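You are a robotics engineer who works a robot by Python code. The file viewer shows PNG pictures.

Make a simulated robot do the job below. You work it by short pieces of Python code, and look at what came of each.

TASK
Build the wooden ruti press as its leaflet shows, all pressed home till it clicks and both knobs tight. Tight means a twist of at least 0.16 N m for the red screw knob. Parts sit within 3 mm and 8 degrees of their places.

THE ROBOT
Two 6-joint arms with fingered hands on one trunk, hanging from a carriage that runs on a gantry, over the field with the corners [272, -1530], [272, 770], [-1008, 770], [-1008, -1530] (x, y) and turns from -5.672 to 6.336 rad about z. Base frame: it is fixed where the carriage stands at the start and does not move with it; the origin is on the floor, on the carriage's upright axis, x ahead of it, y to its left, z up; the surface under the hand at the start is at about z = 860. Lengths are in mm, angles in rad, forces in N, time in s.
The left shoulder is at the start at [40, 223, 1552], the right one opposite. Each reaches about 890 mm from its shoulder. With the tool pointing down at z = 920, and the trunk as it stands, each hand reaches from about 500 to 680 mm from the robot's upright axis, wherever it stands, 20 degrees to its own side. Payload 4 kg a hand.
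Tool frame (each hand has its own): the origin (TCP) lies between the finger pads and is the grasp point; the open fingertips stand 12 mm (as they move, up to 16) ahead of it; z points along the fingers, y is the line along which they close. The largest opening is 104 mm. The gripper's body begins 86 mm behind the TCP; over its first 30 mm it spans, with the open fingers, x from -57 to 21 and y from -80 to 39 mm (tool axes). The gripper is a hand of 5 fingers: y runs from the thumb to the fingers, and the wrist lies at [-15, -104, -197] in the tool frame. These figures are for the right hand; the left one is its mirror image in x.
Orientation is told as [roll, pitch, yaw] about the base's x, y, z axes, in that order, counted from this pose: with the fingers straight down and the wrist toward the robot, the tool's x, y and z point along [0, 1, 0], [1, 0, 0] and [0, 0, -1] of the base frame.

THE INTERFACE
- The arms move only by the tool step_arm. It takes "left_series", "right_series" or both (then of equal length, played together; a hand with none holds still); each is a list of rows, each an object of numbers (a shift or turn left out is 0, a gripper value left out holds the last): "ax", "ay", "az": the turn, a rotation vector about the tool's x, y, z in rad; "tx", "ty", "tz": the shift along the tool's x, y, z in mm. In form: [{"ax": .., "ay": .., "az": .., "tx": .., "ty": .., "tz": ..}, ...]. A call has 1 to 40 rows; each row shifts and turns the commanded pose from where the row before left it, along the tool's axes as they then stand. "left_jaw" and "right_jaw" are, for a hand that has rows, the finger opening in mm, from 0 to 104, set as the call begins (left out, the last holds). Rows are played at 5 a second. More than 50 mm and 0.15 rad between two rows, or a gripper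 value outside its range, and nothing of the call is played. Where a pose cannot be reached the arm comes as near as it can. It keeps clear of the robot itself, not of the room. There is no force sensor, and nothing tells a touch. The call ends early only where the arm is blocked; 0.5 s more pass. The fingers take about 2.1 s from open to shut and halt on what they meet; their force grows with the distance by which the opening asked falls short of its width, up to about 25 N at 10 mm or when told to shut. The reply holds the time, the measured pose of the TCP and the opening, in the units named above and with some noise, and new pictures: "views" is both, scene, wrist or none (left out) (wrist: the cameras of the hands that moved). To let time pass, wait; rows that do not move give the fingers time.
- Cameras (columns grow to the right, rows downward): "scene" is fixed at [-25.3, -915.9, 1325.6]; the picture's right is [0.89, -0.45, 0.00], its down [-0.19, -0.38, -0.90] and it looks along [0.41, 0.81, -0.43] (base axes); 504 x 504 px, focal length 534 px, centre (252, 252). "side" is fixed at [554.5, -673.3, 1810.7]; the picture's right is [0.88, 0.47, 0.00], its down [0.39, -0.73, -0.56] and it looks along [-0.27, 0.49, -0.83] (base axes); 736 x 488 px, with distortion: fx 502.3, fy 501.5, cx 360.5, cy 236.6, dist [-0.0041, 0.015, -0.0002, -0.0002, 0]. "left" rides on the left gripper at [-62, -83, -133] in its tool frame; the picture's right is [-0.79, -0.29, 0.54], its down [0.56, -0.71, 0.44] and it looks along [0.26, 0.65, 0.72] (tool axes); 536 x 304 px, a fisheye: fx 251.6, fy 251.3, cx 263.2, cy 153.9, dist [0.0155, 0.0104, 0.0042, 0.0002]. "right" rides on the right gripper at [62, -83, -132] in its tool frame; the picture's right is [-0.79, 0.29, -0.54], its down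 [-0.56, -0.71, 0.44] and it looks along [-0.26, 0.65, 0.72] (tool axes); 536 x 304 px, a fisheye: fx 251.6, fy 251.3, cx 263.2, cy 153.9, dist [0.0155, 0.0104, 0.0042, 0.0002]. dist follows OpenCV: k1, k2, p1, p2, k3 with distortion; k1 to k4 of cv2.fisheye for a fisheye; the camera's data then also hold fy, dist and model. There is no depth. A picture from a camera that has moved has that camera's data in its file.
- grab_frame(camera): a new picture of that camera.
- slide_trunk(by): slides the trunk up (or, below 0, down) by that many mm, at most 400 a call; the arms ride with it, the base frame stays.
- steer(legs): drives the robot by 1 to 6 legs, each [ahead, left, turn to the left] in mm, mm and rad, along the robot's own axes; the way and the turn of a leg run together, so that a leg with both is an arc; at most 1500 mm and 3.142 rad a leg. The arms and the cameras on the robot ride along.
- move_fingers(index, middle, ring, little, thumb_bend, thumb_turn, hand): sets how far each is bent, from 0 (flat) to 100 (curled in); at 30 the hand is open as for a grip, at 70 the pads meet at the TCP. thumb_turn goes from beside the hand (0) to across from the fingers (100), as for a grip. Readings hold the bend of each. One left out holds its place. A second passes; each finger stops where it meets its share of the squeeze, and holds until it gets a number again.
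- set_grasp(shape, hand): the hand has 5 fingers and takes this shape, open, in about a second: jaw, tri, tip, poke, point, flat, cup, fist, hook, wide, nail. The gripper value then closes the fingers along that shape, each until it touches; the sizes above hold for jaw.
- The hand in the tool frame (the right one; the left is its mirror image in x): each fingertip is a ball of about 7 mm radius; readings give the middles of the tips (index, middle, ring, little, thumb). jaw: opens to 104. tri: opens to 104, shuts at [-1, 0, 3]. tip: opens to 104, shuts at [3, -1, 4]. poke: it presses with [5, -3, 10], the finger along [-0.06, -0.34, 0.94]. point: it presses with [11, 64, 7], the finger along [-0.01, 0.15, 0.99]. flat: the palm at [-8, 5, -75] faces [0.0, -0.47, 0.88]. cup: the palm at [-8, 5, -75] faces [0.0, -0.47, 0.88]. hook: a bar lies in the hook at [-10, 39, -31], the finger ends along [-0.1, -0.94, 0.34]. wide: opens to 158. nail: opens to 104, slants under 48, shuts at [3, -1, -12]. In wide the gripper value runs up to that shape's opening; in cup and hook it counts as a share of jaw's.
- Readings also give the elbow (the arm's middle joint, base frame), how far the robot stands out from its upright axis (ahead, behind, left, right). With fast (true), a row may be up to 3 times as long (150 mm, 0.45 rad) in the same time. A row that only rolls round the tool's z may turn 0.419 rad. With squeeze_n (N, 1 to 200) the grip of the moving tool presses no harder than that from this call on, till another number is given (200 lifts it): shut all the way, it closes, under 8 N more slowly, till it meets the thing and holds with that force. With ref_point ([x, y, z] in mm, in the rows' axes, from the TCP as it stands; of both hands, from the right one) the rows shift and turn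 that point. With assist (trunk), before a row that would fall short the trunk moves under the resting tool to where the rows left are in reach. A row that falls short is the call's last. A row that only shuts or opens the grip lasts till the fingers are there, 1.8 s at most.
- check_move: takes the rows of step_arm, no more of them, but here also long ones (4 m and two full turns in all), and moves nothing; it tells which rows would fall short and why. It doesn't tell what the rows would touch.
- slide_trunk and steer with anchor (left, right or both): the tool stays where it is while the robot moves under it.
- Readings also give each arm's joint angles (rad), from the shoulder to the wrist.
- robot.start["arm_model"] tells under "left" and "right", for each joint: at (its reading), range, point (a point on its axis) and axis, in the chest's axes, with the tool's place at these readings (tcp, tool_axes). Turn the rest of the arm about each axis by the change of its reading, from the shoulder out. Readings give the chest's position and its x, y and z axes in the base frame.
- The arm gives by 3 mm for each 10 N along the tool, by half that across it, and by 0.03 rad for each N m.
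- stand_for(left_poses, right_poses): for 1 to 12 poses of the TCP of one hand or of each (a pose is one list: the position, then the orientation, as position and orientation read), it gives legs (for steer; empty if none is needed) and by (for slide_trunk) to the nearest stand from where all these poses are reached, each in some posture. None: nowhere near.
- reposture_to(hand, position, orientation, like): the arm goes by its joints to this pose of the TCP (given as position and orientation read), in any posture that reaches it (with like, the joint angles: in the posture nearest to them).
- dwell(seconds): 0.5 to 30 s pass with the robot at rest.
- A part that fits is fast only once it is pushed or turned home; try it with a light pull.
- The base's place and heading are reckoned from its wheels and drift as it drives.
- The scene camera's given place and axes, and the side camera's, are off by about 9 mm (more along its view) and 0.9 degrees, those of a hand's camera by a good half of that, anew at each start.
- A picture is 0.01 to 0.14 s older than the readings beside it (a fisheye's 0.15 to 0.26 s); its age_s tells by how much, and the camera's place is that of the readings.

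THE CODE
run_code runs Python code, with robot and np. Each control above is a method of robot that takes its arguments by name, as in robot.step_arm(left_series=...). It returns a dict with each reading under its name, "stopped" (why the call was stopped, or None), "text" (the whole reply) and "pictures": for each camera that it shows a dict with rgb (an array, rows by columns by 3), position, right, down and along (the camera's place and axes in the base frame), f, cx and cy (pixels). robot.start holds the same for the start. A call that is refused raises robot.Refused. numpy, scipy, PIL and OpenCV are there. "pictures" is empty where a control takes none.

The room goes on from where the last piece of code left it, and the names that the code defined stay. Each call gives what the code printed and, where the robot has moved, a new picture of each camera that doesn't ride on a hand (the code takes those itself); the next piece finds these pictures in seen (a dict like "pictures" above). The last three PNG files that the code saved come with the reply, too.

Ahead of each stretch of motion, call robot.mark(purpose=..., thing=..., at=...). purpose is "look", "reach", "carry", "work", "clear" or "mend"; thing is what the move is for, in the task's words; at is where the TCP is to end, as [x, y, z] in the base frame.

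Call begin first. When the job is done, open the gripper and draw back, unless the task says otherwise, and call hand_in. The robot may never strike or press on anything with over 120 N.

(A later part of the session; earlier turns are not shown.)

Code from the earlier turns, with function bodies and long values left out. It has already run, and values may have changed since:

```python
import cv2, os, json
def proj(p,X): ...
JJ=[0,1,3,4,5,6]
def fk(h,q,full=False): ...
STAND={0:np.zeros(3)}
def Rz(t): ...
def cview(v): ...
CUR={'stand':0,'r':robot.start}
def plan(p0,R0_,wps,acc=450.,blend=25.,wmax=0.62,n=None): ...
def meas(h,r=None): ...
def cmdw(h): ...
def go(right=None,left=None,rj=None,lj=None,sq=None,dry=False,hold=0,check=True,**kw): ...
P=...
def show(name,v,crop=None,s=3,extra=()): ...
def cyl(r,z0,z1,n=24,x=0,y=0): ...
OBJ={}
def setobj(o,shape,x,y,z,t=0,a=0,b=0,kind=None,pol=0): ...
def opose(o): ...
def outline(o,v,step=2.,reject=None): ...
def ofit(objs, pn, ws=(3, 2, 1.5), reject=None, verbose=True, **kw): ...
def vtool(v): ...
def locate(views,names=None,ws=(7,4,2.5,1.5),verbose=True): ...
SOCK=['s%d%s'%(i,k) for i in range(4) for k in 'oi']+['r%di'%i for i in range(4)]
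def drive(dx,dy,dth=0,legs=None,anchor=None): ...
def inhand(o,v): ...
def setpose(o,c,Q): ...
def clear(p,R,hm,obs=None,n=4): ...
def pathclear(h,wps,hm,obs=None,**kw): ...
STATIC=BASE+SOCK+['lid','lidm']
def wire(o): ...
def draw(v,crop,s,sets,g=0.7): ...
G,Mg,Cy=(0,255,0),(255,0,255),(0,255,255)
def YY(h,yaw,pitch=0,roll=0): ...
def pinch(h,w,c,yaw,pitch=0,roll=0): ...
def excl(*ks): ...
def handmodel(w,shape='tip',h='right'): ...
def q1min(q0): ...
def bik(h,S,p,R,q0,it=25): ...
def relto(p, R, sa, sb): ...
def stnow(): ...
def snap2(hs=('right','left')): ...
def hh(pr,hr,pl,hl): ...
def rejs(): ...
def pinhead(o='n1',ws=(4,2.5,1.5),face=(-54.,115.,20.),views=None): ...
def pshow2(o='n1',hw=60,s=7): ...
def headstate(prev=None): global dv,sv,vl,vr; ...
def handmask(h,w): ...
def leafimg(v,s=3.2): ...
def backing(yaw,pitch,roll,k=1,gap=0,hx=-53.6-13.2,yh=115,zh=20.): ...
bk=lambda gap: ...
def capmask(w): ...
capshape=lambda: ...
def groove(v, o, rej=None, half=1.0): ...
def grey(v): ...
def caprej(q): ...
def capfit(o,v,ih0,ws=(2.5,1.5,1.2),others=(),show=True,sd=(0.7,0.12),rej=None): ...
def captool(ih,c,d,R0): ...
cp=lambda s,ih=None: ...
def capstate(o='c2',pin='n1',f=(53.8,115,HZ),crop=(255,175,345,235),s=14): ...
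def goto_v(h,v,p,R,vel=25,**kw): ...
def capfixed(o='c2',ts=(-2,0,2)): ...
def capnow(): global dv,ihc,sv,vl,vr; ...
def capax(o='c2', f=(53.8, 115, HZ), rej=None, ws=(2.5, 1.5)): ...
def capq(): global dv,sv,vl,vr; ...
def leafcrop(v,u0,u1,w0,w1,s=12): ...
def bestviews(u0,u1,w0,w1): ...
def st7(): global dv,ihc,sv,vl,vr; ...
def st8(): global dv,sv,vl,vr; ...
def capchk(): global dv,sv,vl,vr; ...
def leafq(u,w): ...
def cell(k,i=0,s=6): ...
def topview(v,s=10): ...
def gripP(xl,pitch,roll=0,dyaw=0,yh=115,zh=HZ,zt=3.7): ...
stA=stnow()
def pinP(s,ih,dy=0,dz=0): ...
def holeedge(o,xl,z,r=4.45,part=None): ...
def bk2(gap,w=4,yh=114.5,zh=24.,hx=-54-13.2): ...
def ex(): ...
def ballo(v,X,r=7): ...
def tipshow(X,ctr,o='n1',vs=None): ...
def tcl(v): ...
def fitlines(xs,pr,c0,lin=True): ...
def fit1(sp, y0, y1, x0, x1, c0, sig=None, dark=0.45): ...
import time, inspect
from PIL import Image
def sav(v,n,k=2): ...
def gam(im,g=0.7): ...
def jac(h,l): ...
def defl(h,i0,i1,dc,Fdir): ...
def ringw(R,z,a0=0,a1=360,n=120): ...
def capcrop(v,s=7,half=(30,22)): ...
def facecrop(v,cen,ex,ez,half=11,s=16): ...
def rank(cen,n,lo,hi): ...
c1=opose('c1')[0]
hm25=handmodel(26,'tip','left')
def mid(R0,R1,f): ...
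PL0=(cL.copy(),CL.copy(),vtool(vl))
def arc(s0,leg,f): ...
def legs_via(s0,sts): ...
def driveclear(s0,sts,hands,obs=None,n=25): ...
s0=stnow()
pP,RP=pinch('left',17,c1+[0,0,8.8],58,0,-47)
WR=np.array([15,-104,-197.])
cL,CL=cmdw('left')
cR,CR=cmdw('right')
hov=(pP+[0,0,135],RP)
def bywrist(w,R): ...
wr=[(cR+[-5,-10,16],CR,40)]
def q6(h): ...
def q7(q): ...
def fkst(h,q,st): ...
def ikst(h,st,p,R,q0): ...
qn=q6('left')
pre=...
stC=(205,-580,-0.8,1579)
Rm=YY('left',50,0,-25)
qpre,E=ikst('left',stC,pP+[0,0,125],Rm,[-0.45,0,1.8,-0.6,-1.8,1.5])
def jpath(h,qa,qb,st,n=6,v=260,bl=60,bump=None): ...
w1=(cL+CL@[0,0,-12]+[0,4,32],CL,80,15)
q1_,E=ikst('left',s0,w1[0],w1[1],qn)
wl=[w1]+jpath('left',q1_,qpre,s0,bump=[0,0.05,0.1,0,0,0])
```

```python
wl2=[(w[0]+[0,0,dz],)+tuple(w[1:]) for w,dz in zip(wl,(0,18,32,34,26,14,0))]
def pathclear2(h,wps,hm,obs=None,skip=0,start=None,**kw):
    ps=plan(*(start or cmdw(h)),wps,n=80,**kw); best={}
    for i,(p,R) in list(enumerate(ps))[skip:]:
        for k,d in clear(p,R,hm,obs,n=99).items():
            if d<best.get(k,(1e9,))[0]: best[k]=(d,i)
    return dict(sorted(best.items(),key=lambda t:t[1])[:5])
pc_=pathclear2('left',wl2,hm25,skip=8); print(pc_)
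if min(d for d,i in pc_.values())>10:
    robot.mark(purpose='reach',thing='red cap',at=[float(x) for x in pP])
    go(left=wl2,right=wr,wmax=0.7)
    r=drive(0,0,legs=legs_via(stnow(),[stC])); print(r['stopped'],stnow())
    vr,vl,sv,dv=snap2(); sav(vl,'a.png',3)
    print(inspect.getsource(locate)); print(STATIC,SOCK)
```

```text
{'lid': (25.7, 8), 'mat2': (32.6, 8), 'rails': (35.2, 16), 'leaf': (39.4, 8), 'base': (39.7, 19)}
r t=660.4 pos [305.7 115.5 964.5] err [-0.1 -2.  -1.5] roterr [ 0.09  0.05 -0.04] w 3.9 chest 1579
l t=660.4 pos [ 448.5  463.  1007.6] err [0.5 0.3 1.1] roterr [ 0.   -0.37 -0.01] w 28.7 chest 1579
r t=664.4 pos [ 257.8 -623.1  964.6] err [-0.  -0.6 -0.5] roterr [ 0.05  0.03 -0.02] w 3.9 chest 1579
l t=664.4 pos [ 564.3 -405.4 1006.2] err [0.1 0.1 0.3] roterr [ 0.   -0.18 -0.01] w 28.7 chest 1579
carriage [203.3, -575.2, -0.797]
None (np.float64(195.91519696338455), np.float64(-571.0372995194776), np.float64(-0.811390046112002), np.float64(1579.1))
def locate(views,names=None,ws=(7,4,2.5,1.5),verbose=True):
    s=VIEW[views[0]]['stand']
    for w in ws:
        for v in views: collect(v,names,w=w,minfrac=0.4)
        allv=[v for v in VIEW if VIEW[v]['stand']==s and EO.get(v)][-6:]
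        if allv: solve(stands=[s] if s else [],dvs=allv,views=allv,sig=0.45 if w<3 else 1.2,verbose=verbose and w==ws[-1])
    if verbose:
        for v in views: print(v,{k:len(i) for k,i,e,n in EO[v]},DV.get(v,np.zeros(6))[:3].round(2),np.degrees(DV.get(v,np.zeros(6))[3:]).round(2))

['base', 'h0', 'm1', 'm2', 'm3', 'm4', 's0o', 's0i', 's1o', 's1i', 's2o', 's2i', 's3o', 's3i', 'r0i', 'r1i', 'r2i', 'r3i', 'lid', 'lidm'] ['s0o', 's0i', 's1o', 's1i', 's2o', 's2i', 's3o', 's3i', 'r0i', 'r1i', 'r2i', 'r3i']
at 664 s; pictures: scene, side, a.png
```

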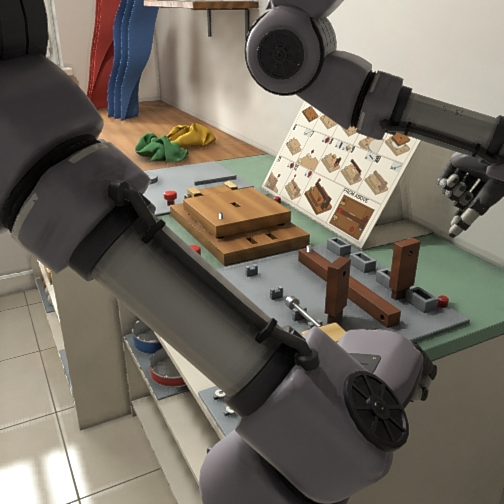

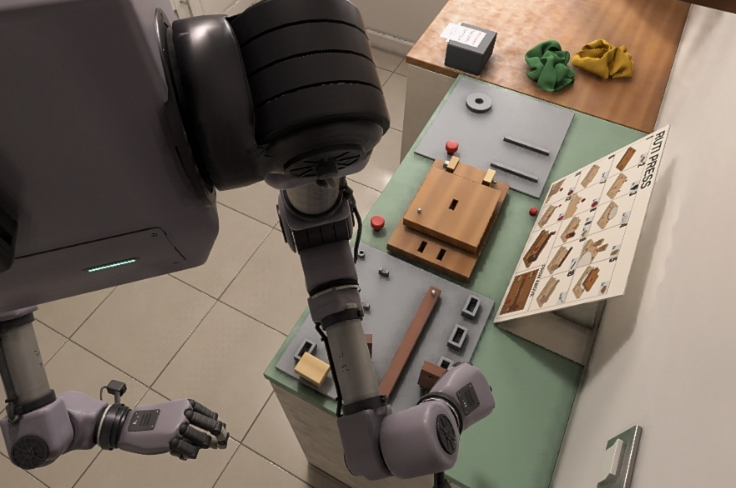

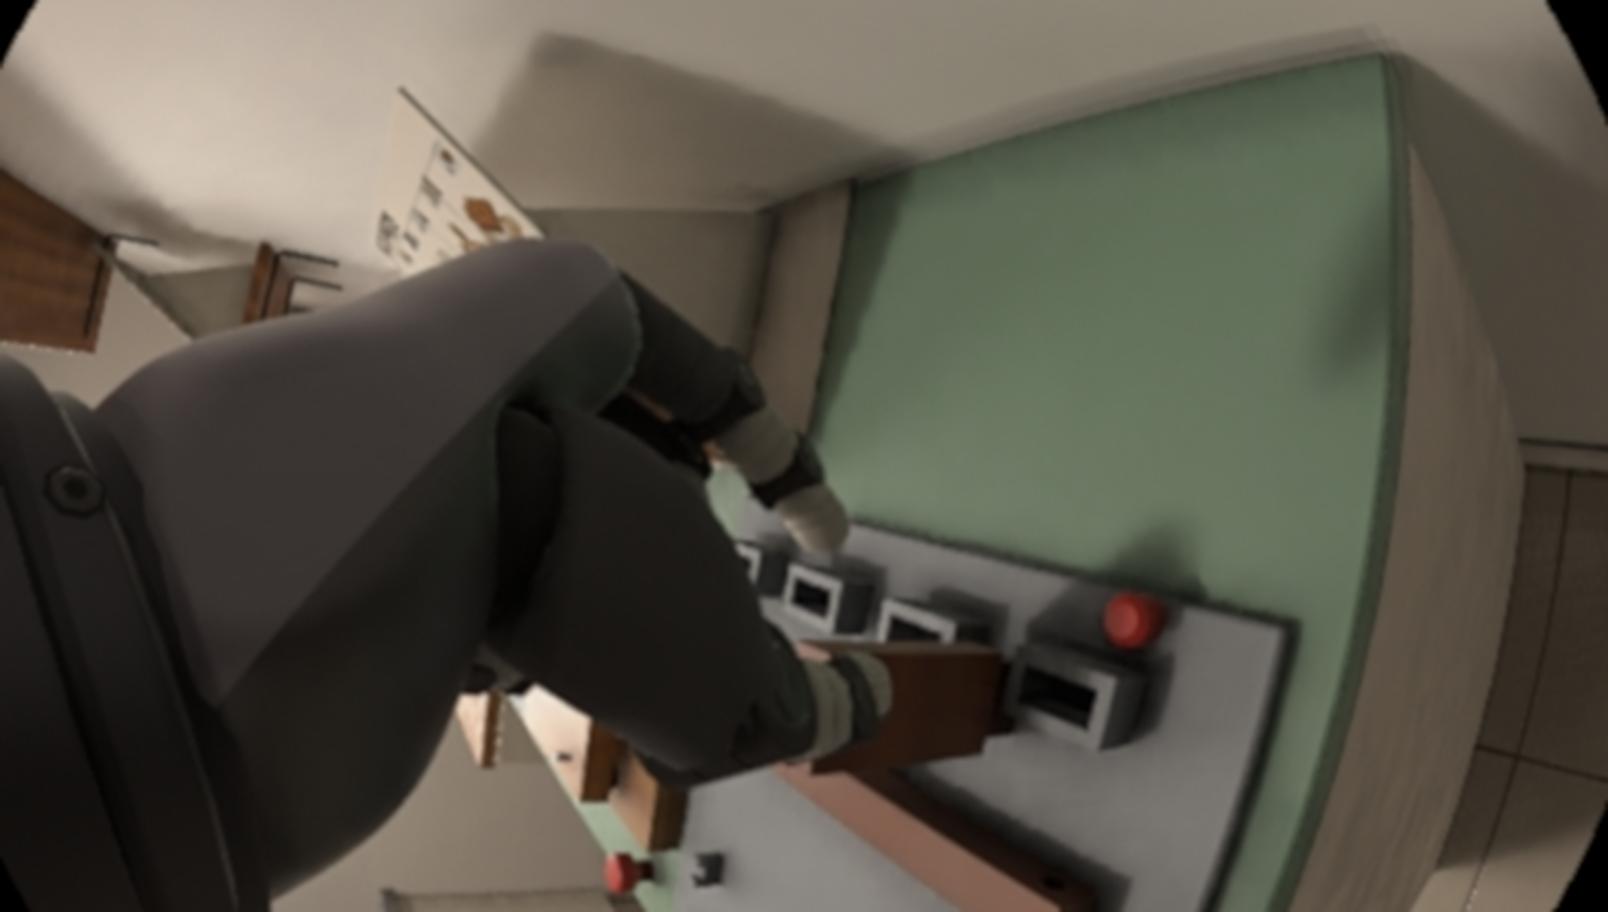

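```python
Image.fromarray(show(None,vl,(230,150,460,304),6)).save('b.png') if False else None
names=['s0o','s0i','s1o','s1i','s2o','s2i','s3o','s3i']
print({k:STAND[CUR['stand']] for k in [0]})
ims=[draw(vl,(230,160,440,304),6,[(outline('c1',vl,step=2)()[0],G),(wire('o2'),Cy)],g=0.6)]
locate([vl],names,ws=(9,6,4,2.5,1.5)); print(STAND[CUR['stand']],stnow(),(vtool(vl)[0]-cmdw('left')[0]).round(1))
ims.append(draw(vl,(230,160,440,304),6,[(outline('c1',vl,step=2)()[0],G),(wire('o2'),Cy)],g=0.6))
Image.fromarray(np.vstack(ims)).save('a.png'); show('b.png',vl,(230,160,440,304),6);
```

```text
{0: array([ 0.553,  0.062, -0.011])}
n 92 med px 0.15 
stand 14 [ 2.2  -2.63] 0.002
L240 {'s0i': 8, 's1o': 16, 's1i': 16, 's2o': 9, 's2i': 9, 's3o': 9, 's3i': 16} [ 0.08 -0.14 -0.04] [-0.06  0.01  0.07]
[ 2.201 -2.628  0.   ] (np.float64(204.11852289449487), np.float64(-576.0340418334819), np.float64(-0.7999346119295632), np.float64(1579.1)) [-0.1  2.3 -0. ]
at 664 s; pictures: a.png, b.png
```

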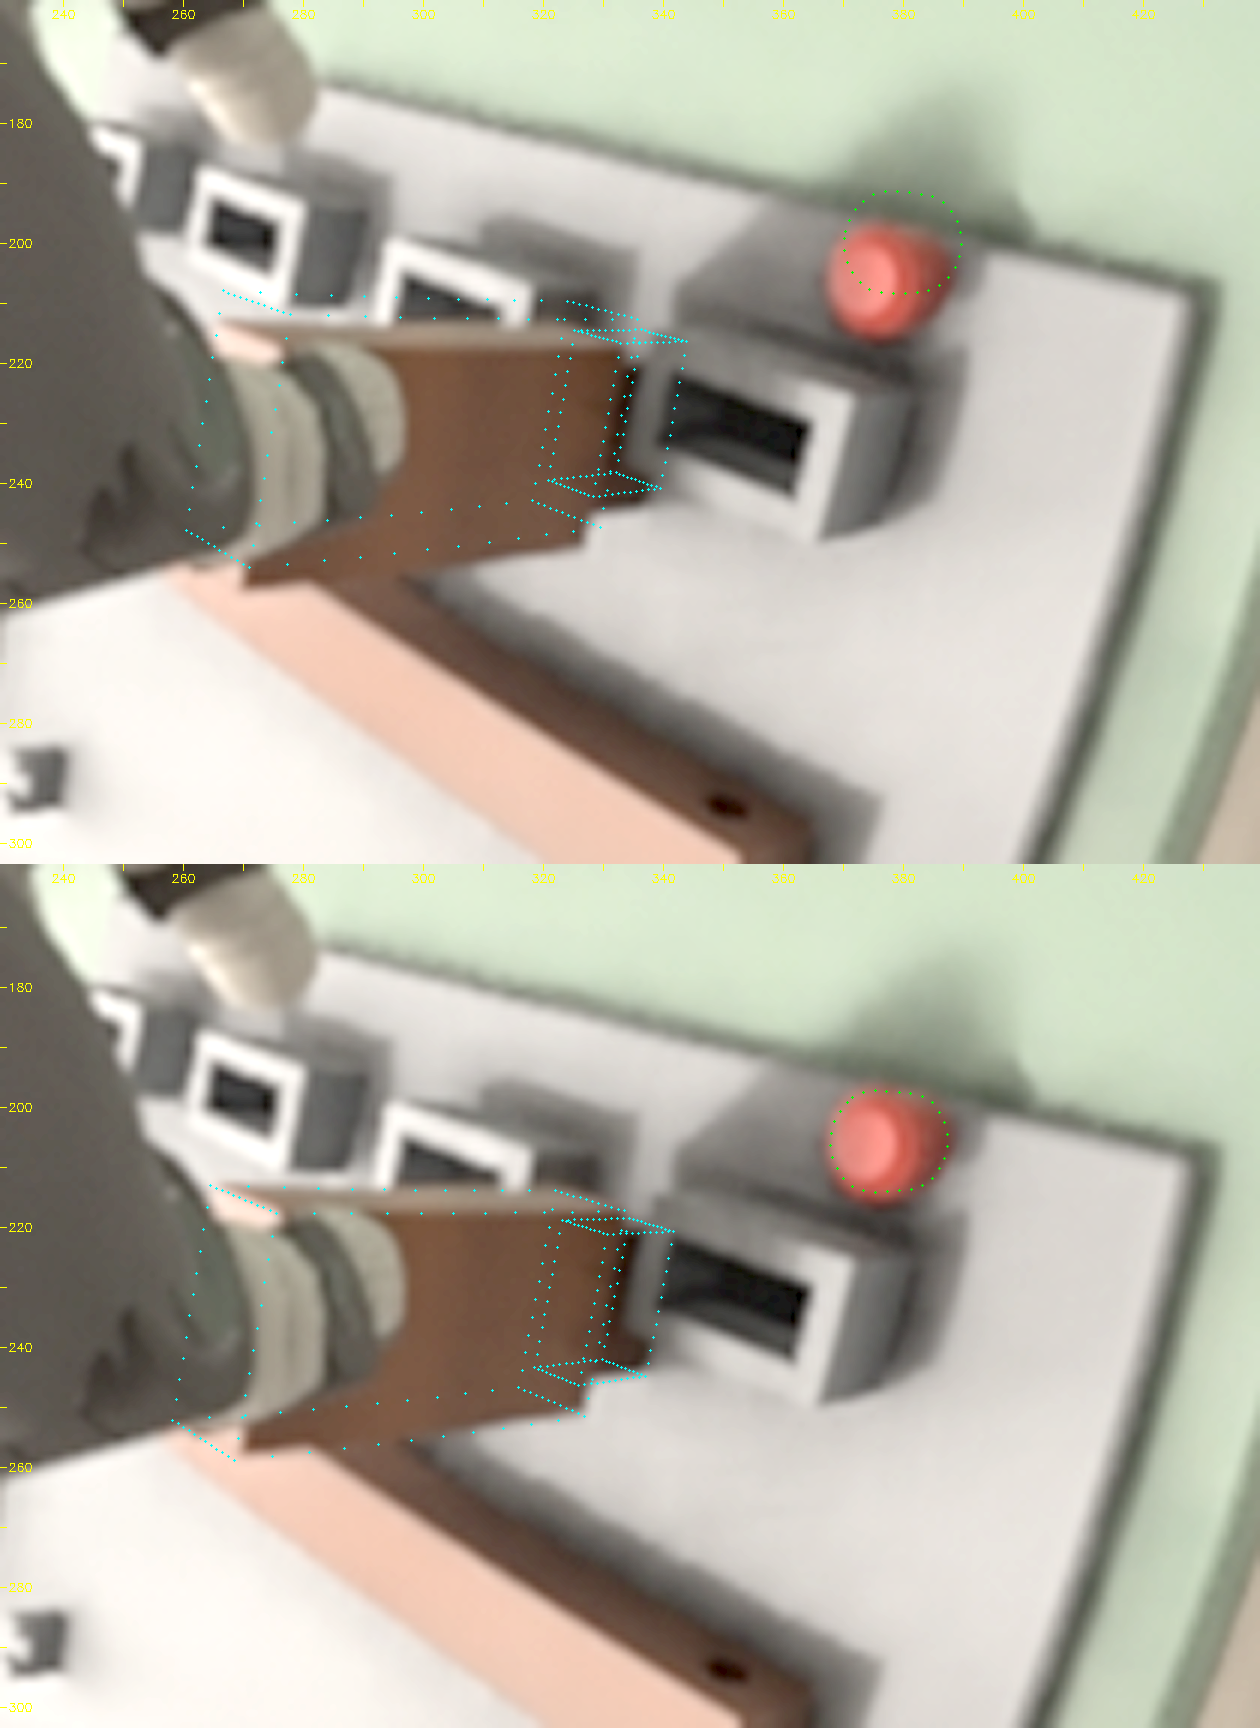

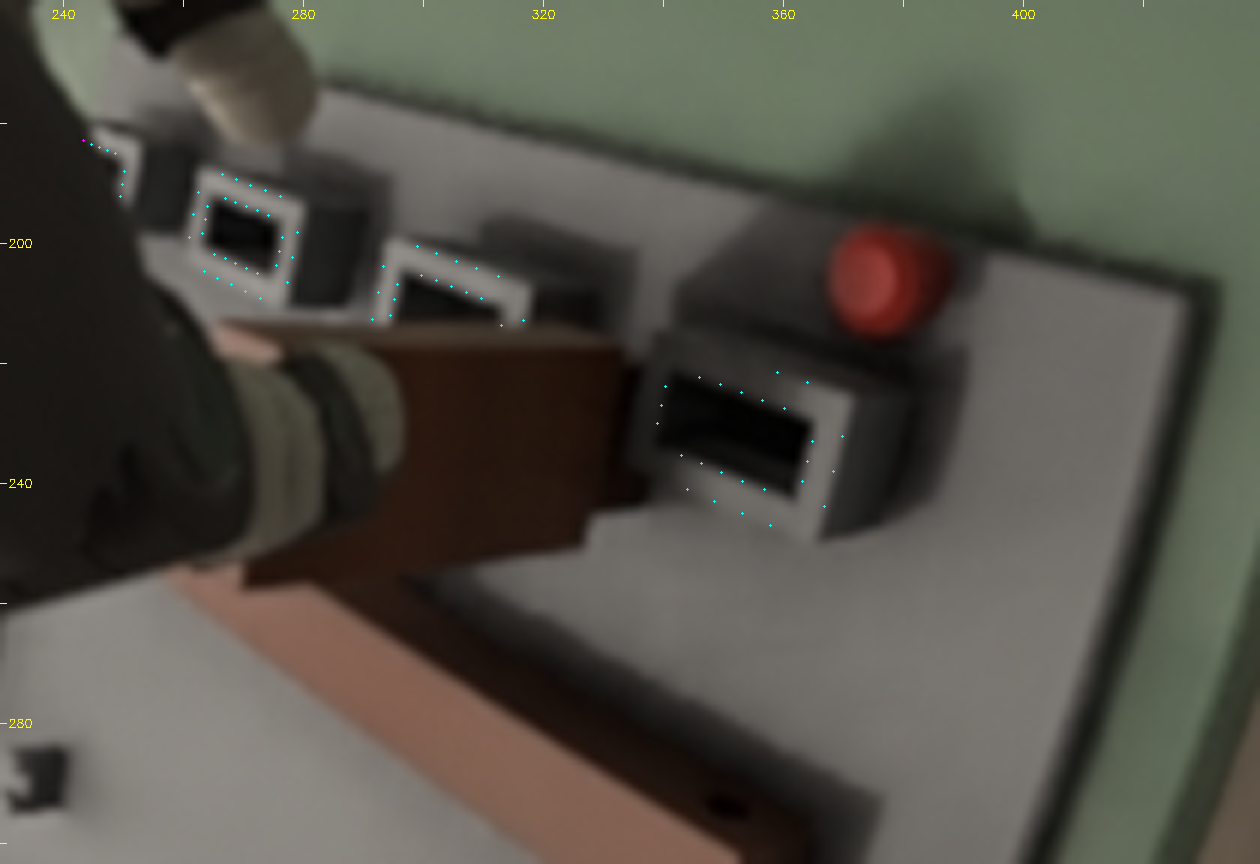

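```python
pP,RP=pinch('left',17,c1+[0,0,8.8],60,0,-47); e0=vtool(vl)[0]-cmdw('left')[0]
ap=pP+RP@[0,0,-10]+[0,0,14]
wl=[(pP+[8,-10,60],mid(cmdw('left')[1],RP,0.8),170,25),(ap-[0,1.5,0],RP,90)]
print(pathclear2('left',wl,hm25))
go(left=wl,lj=26)
vr,vl,sv,dv=snap2(); locate([vl],names,ws=(4,2.5,1.5)); print((vtool(vl)[0]-cmdw('left')[0]).round(1))
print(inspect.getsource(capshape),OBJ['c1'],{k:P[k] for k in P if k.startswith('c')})
Image.fromarray(draw(vl,(240,140,380,280),9,[(outline('c1',vl,step=2)()[0],G)],g=0.6)).save('a.png')
```

```text
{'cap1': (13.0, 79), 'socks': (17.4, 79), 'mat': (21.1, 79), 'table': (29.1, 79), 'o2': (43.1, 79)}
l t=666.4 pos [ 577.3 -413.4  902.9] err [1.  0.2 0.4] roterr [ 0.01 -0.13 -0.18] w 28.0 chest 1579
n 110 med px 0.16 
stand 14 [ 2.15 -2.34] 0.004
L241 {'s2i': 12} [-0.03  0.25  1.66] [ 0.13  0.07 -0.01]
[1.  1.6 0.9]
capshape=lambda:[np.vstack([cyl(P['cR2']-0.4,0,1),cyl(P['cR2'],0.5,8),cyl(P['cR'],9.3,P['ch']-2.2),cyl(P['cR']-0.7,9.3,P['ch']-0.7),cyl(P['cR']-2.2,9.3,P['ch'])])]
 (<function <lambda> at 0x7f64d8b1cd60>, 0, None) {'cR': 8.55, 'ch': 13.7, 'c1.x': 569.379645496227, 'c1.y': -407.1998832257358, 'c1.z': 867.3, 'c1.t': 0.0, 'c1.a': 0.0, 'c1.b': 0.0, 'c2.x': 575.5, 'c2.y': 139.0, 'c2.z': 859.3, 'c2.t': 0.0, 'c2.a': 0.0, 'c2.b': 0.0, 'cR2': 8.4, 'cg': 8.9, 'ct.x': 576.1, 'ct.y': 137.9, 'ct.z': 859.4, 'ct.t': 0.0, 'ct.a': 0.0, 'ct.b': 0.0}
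at 666 s; pictures: scene, side, a.png
```

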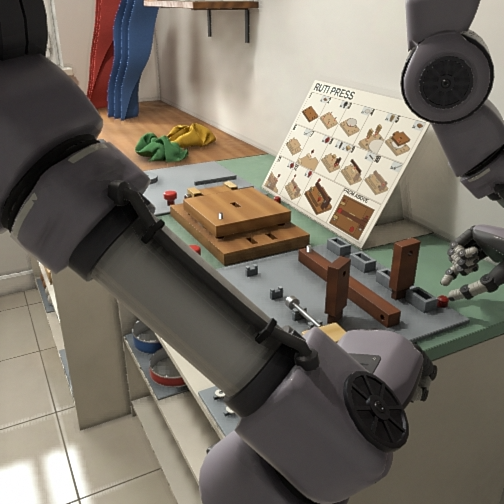

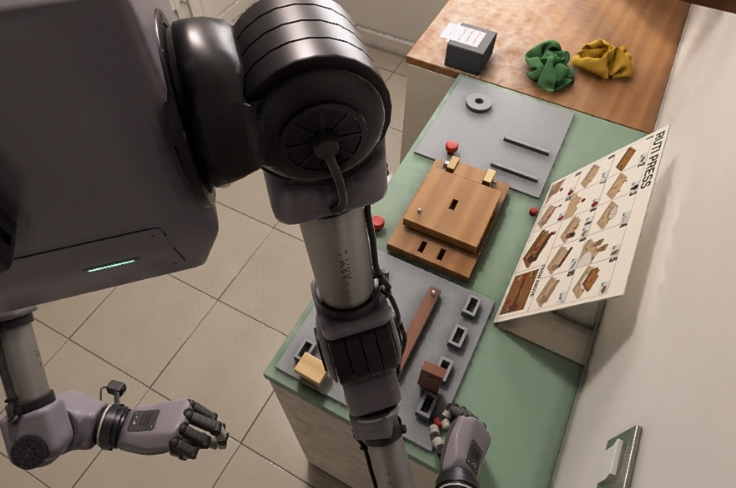

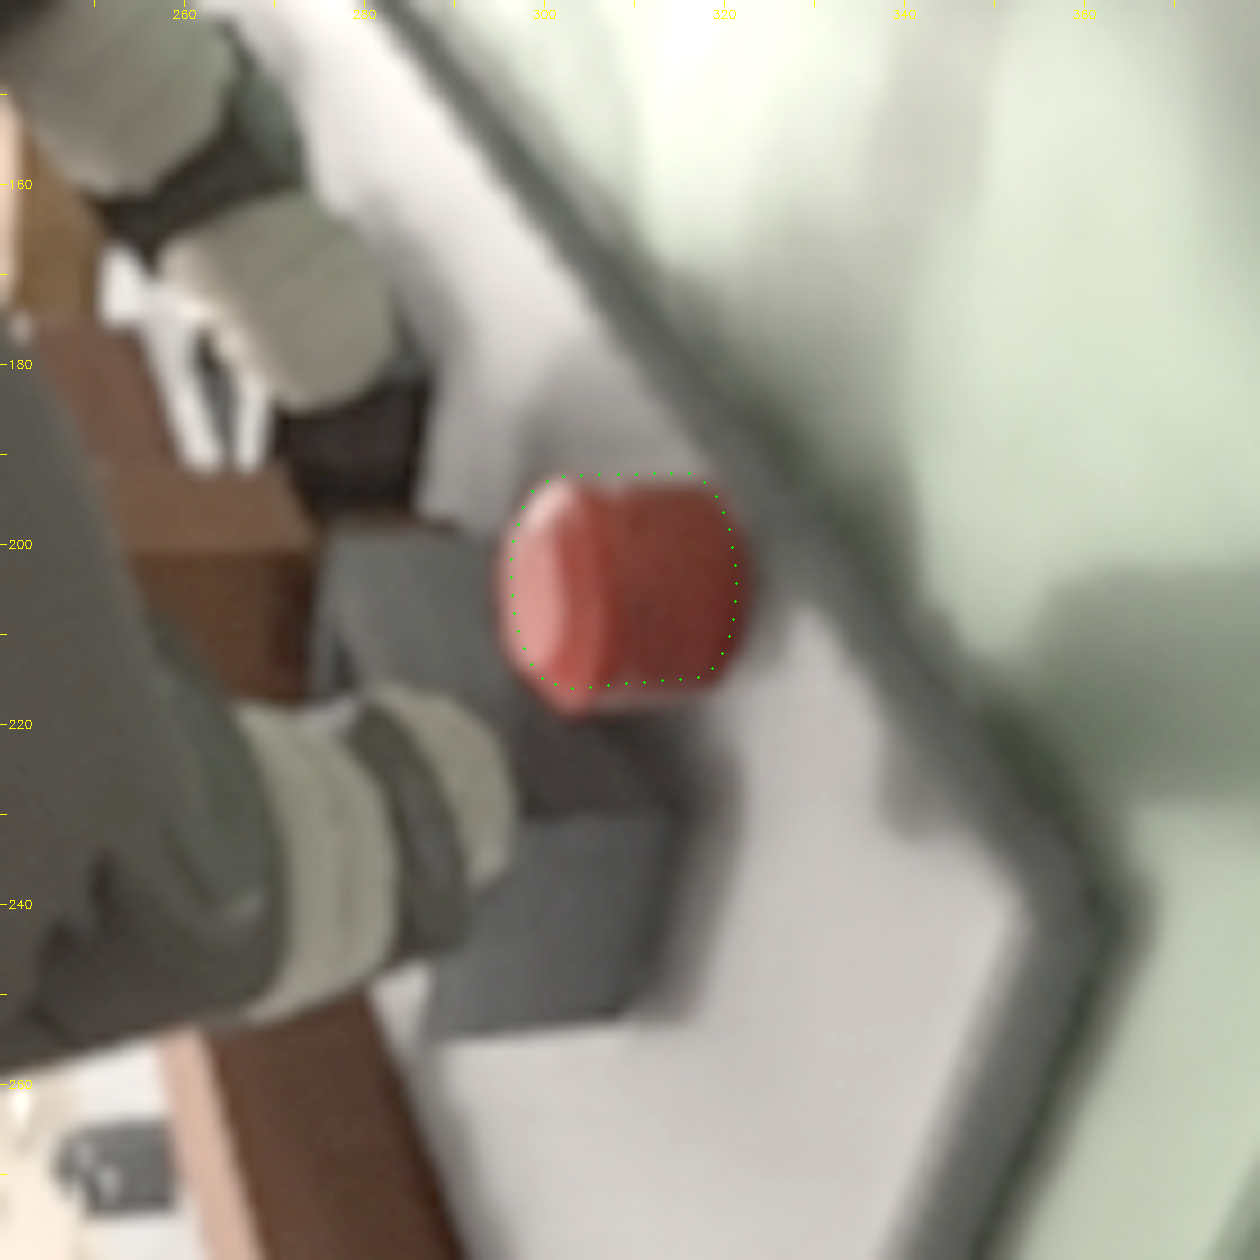

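```python
def capfit_size(o,views,z,rej={}):
    P[o+'.R']=P.get(o+'.R',8.55); P[o+'.h']=P.get(o+'.h',13.7)
    def shp(o=o):
        R_,h_=P[o+'.R'],P[o+'.h']; return [np.vstack([cyl(R_-0.55,0,1),cyl(R_-0.15,0.5,8),cyl(R_,h_-4.4,h_-2.2),cyl(R_-0.7,h_-4.4,h_-0.7),cyl(R_-2.2,h_-4.4,h_)])]
    OBJ[o]=(shp,0,None); P[o+'.z']=z
    ofit({o:views},[o+'.x',o+'.y',o+'.R',o+'.h'],ws=(3,2,1.5),reject=rej)
    print(o,[round(P[o+'.'+k],2) for k in 'xyRh'])
setobj('ca',capshape,569.4,-407.2,867.3,pol=0); setobj('cb',capshape,575.5,139,859.3,pol=0)
capfit_size('ca',['L240','L241','S237','D237'],867.3)
capfit_size('cb',['L239','S240','D240','D241'],859.3)
ims=[]
for o,vs in (('ca',['L240','L241','S237','D237']),('cb',['L239','L177','S77','D241'])):
    row=[]
    for v in vs:
        c=opose(o)[0]+[0,0,7]; u=proj(cview(v),c[None])[0]; k=cview(v)['f']/np.linalg.norm(cview(v)['position']-c); hf=int(round(14*k)); s=int(400/(2*hf))
        im=draw(v,(int(u[0])-hf,int(u[1])-hf,int(u[0])+hf,int(u[1])+hf),s,[(outline(o,v,step=1.5)()[0],G)],g=0.6); row.append(cv2.resize(im,(400,400)))
    ims.append(np.hstack(row))
Image.fromarray(np.vstack(ims)).save('a.png')
```

```text
n 115 med px 0.37 ca.x=569.1(0.094) ca.y=-408.5(0.13) ca.R=8.93(0.073) ca.h=14.3(0.14)
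{'ca@L240': 31, 'ca@L241': 42, 'ca@S237': 21, 'ca@D237': 17}
ca [569.08, -408.46, 8.93, 14.35]
n 80 med px 0.30 cb.x=575.2(0.21) cb.y=139.8(0.15) cb.R=8.1(0.083) cb.h=13.1(0.18)
{'cb@L239': 42, 'cb@S240': 10, 'cb@D240': 12, 'cb@D241': 12}
cb [575.16, 139.8, 8.1, 13.05]
at 666 s; pictures: a.png
```

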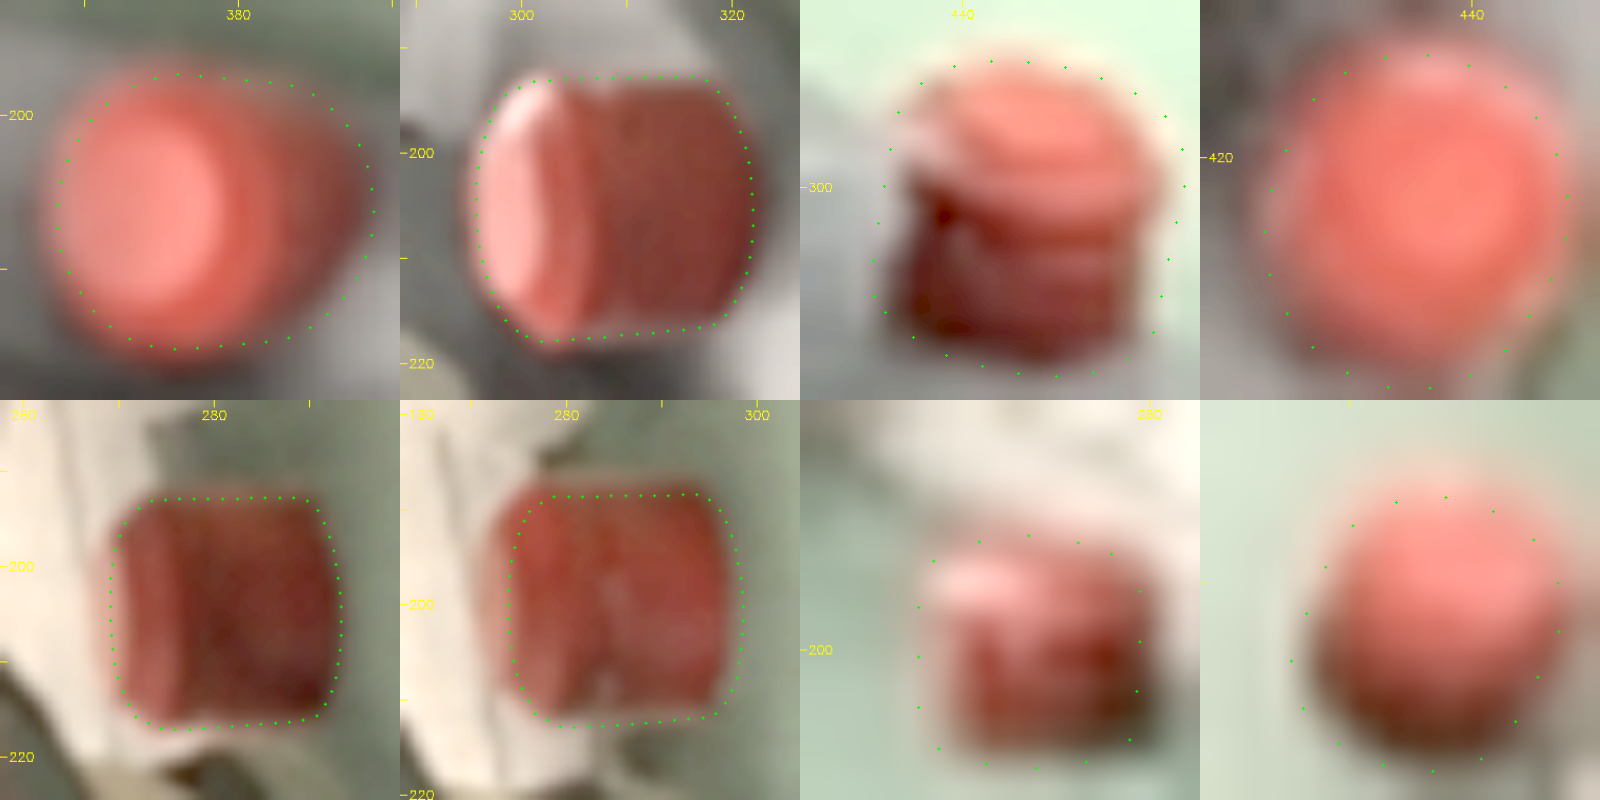

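```python
setpose('c1',np.array([569.0,-408.4,867.3]),np.eye(3)); c1=opose('c1')[0]
pP,RP=pinch('left',18,c1+[0,0,9.2],60,0,-47)
goto_v('left',vl,pP+[0,0,0.3],RP,vel=35)
vr,vl,sv,dv=snap2(); locate([vl],names,ws=(3,2,1.5),verbose=False); pv,Rv=vtool(vl); print((pv-cmdw('left')[0]).round(1),(pv-pP).round(1))
T=pv+np.array(CUR['r']['left_fingertips'])[[0,4]]@Rv.T; print((T-c1).round(1))
Image.fromarray(draw(vl,(230,150,340,260),11,[(outline('c1',vl,step=2)()[0],G),(T,Mg)],g=0.6)).save('a.png')
u=proj(cview(sv),c1[None])[0].astype(int); w=proj(cview(dv),c1[None])[0].astype(int)
Image.fromarray(np.hstack([draw(sv,(u[0]-25,u[1]-30,u[0]+25,u[1]+20),14,[(T,Mg)]),draw(dv,(w[0]-25,w[1]-25,w[0]+25,w[1]+25),14,[(T,Mg)])])).save('b.png')
```

```text
l t=667.6 pos [ 568.5 -410.6  882.8] err [-0.2  0.5  1.3] roterr [-0.15 -0.32 -0.17] w 28.0 chest 1579
[-0.2  1.5  0.9] [-1.6 -0.1  0.3]
[[  8.7  17.2  10.4]
 [-10.4 -19.3  10.2]]
at 668 s; pictures: scene, side, a.png, b.png
```

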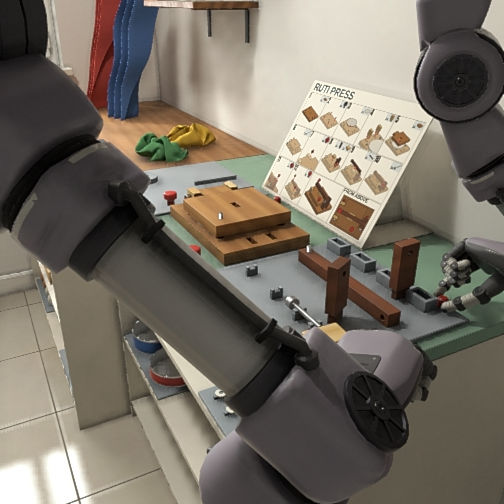

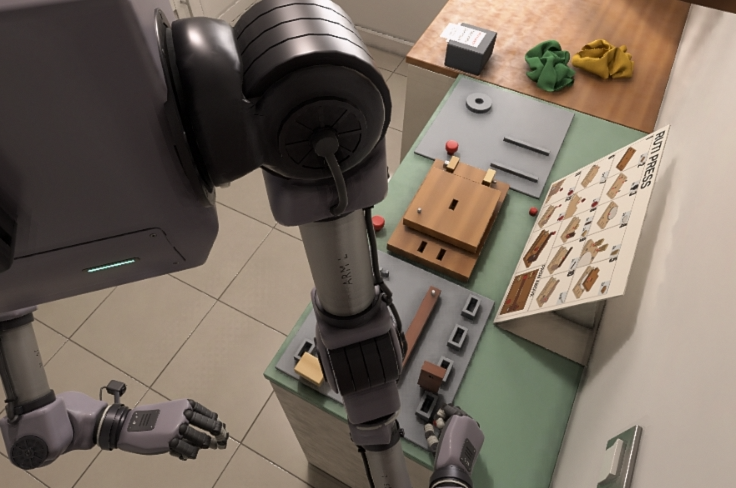

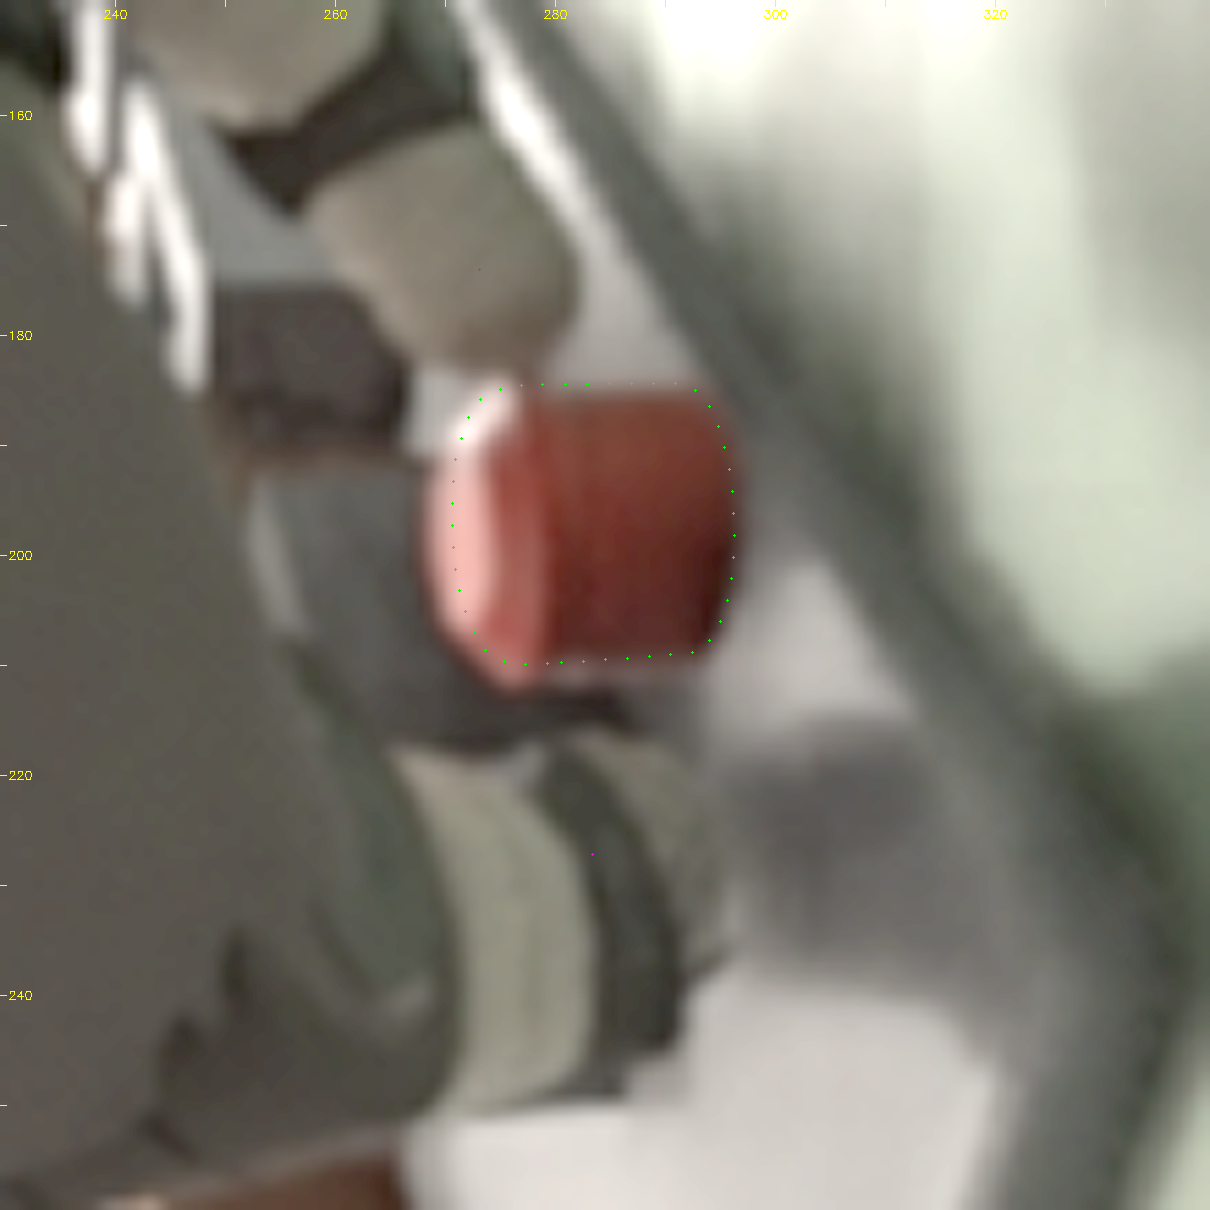

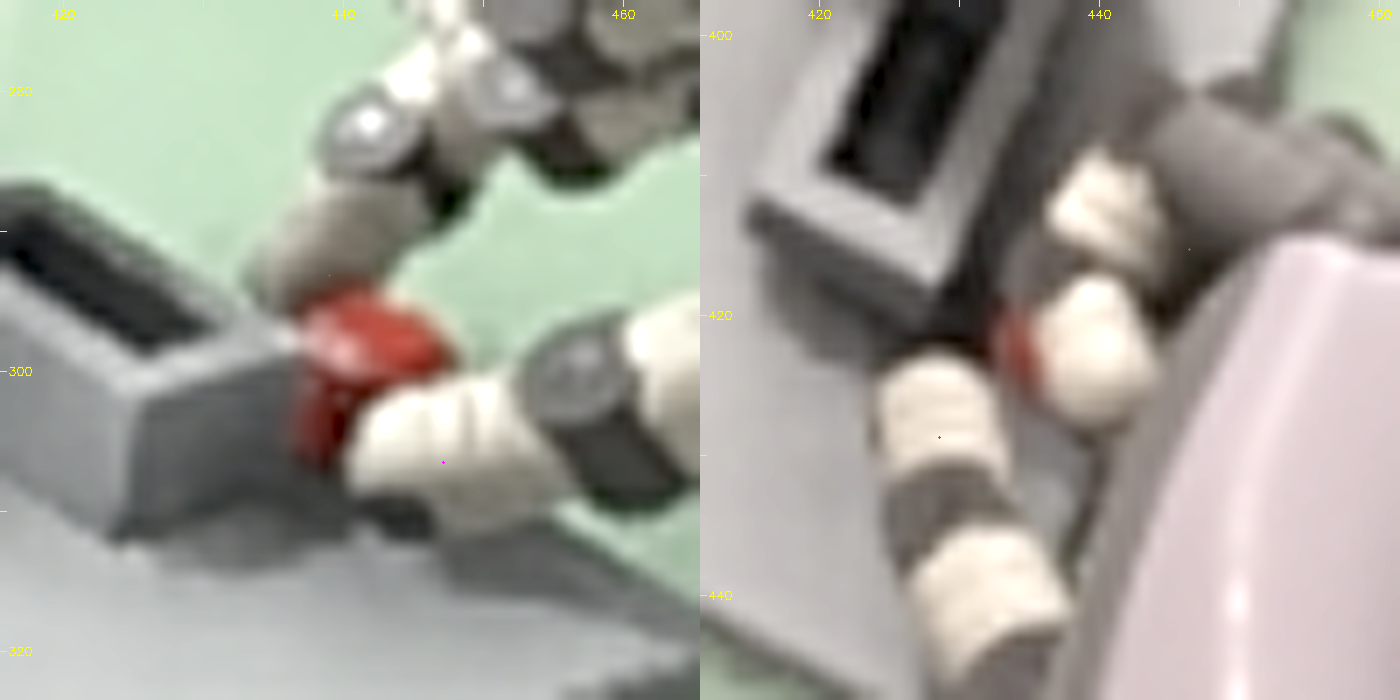

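```python
cL,CL=cmdw('left')
go(left=[(cL+[0.7,0.9,-1.3],CL,6)],lj=0,sq=12,hold=4)
cL,CL=cmdw('left'); print(CUR['r']['left_fingertips'])
robot.mark(purpose='carry',thing='red cap',at=[484,147,908])
v0=snap2(); locate([v0[1]],names,ws=(3,2,1.5),verbose=False); ihc=inhand('c1',v0[1])
Image.fromarray(draw(v0[1],(230,150,340,260),9,[(outline('c1',v0[1],step=2)()[0],G)],g=0.6)).save('b.png')
print((ihc[0]+8.8*ihc[1][:,2]).round(1),ihc[1][:,2].round(2))
```

```text
l t=670.1 pos [ 568.9 -410.6  882.1] err [ 0.  -0.3  1.9] roterr [-0.08 -0.29 -0.28] w 14.6 chest 1579
[[-7.4, 11.4, 4.0], [10.3, -3.0, -58.1], [27.5, -4.3, -66.2], [42.8, -8.7, -71.0], [1.1, -13.9, 1.7]]
[-3.4 -0.2  3.3] [ 0.71  0.16 -0.69]
at 670 s; pictures: scene, side, b.png
```

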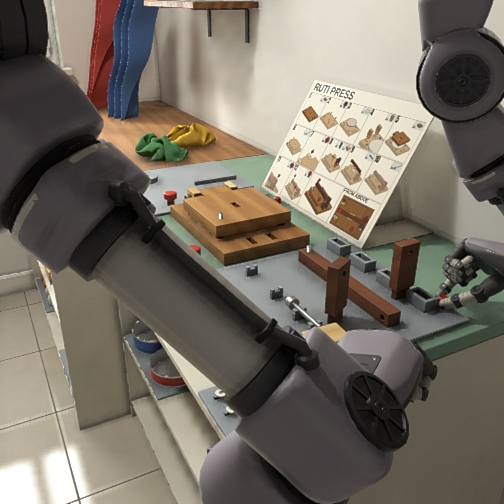

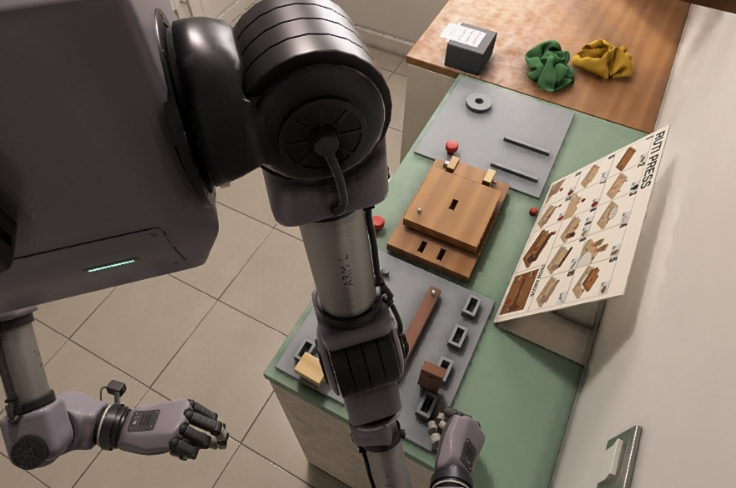

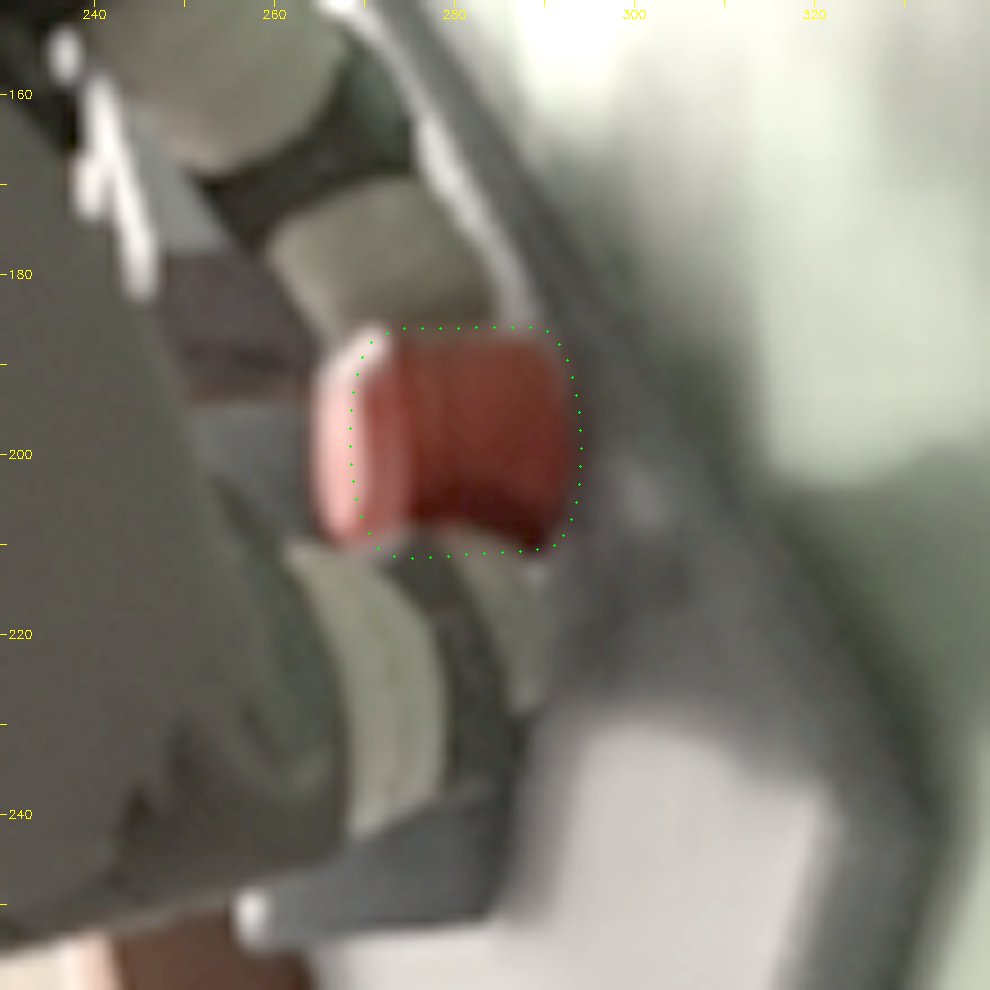

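```python
s0=stnow(); qn=q6('left'); hm14=handmodel(15,'tip','left'); cR,CR=cmdw('right')
Rpr=PL0[2][1]; ppr=PL0[2][0]; print(ppr.round(1),stA)
for d in ((-10,20,105),(-30,30,105),(-20,60,110),(0,40,110)):
    q2,E=ikst('left',stA,ppr+d,Rpr,[0,0.05,1.2,1.16,-1.5,-1.28]); pre=fkst('left',q2,s0)
    print(d,q2.round(2),pre[0].round(),driveclear(s0,[stA],{'left':(*pre,hm14),'right':(cR,CR,handmodel(4,'tri','right'))},n=20))
q2,E=ikst('left',stA,ppr+[-30,30,105],Rpr,[0,0.05,1.2,1.16,-1.5,-1.28])
w1=(cL+[5,-4,45],CL,90,20); q1_,E=ikst('left',s0,w1[0],w1[1],qn)
wl=[w1]+jpath('left',q1_,q2,s0,n=6,v=250)
print([w[0].round().tolist() for w in wl]); print(pathclear2('left',wl,hm14,excl('cap1'),skip=8))
ps=go(left=wl,dry=True,wmax=0.7)
```

```text
[484.6 147.3 907.6] (np.float64(224.68520079344117), np.float64(125.42127148918848), np.float64(-0.25202780219220056), np.float64(1579.2))
(-10, 20, 105) [-0.19  0.12  1.63  1.25 -1.67 -0.9 ] [ 439. -671. 1013.] ({'left': {'leaf': (3.8, -246), 'o2': (31.2, -320), 'wall': (56.1, -283), 'k1': (76.9, 89)}, 'right': {'o1': (20.6, -320), 'stud2': (26.6, -22), 'lid': (28.7, -22), 'g': (43.1, -394)}}, 263)
(-30, 30, 105) [-0.25  0.13  1.68  1.27 -1.66 -0.91] [ 427. -652. 1013.] ({'left': {'leaf': (17.9, -246), 'o2': (34.1, -320), 'wall': (72.0, -283), 'k1': (75.6, 89)}, 'right': {'o1': (20.6, -320), 'stud2': (26.6, -22), 'lid': (28.7, -22), 'g': (43.1, -394)}}, 263)
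(-20, 60, 110) [-0.25  0.23  1.68  1.36 -1.65 -0.91] [ 451. -631. 1018.] ({'left': {'leaf': (3.5, -283), 'o2': (36.2, -357), 'wall': (53.1, -320), 'k1': (81.5, 89)}, 'right': {'o1': (20.6, -320), 'stud2': (26.6, -22), 'lid': (28.7, -22), 'g': (43.1, -394)}}, 263)
(0, 40, 110) [-0.18  0.18  1.63  1.31 -1.67 -0.89] [ 458. -659. 1018.] ({'left': {'leaf': (-6.9, -246), 'o2': (38.0, -320), 'wall': (40.4, -283), 'k1': (84.2, 89)}, 'right': {'o1': (20.6, -320), 'stud2': (26.6, -22), 'lid': (28.7, -22), 'g': (43.1, -394)}}, 263)
[[574.0, -414.0, 925.0], [533.0, -449.0, 912.0], [501.0, -488.0, 914.0], [476.0, -526.0, 927.0], [456.0, -565.0, 947.0], [441.0, -606.0, 974.0], [427.0, -652.0, 1013.0]]
{'socks': (15.1, 15), 'mat': (22.6, 24), 'table': (25.8, 30), 'o2': (43.2, 8), 'lever': (60.4, 23)}
31 rows every row is in reach
left fingertips at the last pose, as now bent (base frame): [[414.0, -657.0, 1018.0], [474.0, -653.0, 1045.0], [491.0, -658.0, 1038.0], [505.0, -661.0, 1029.0], [428.0, -636.0, 1007.0]]
at 670 s; pictures: scene, side
```

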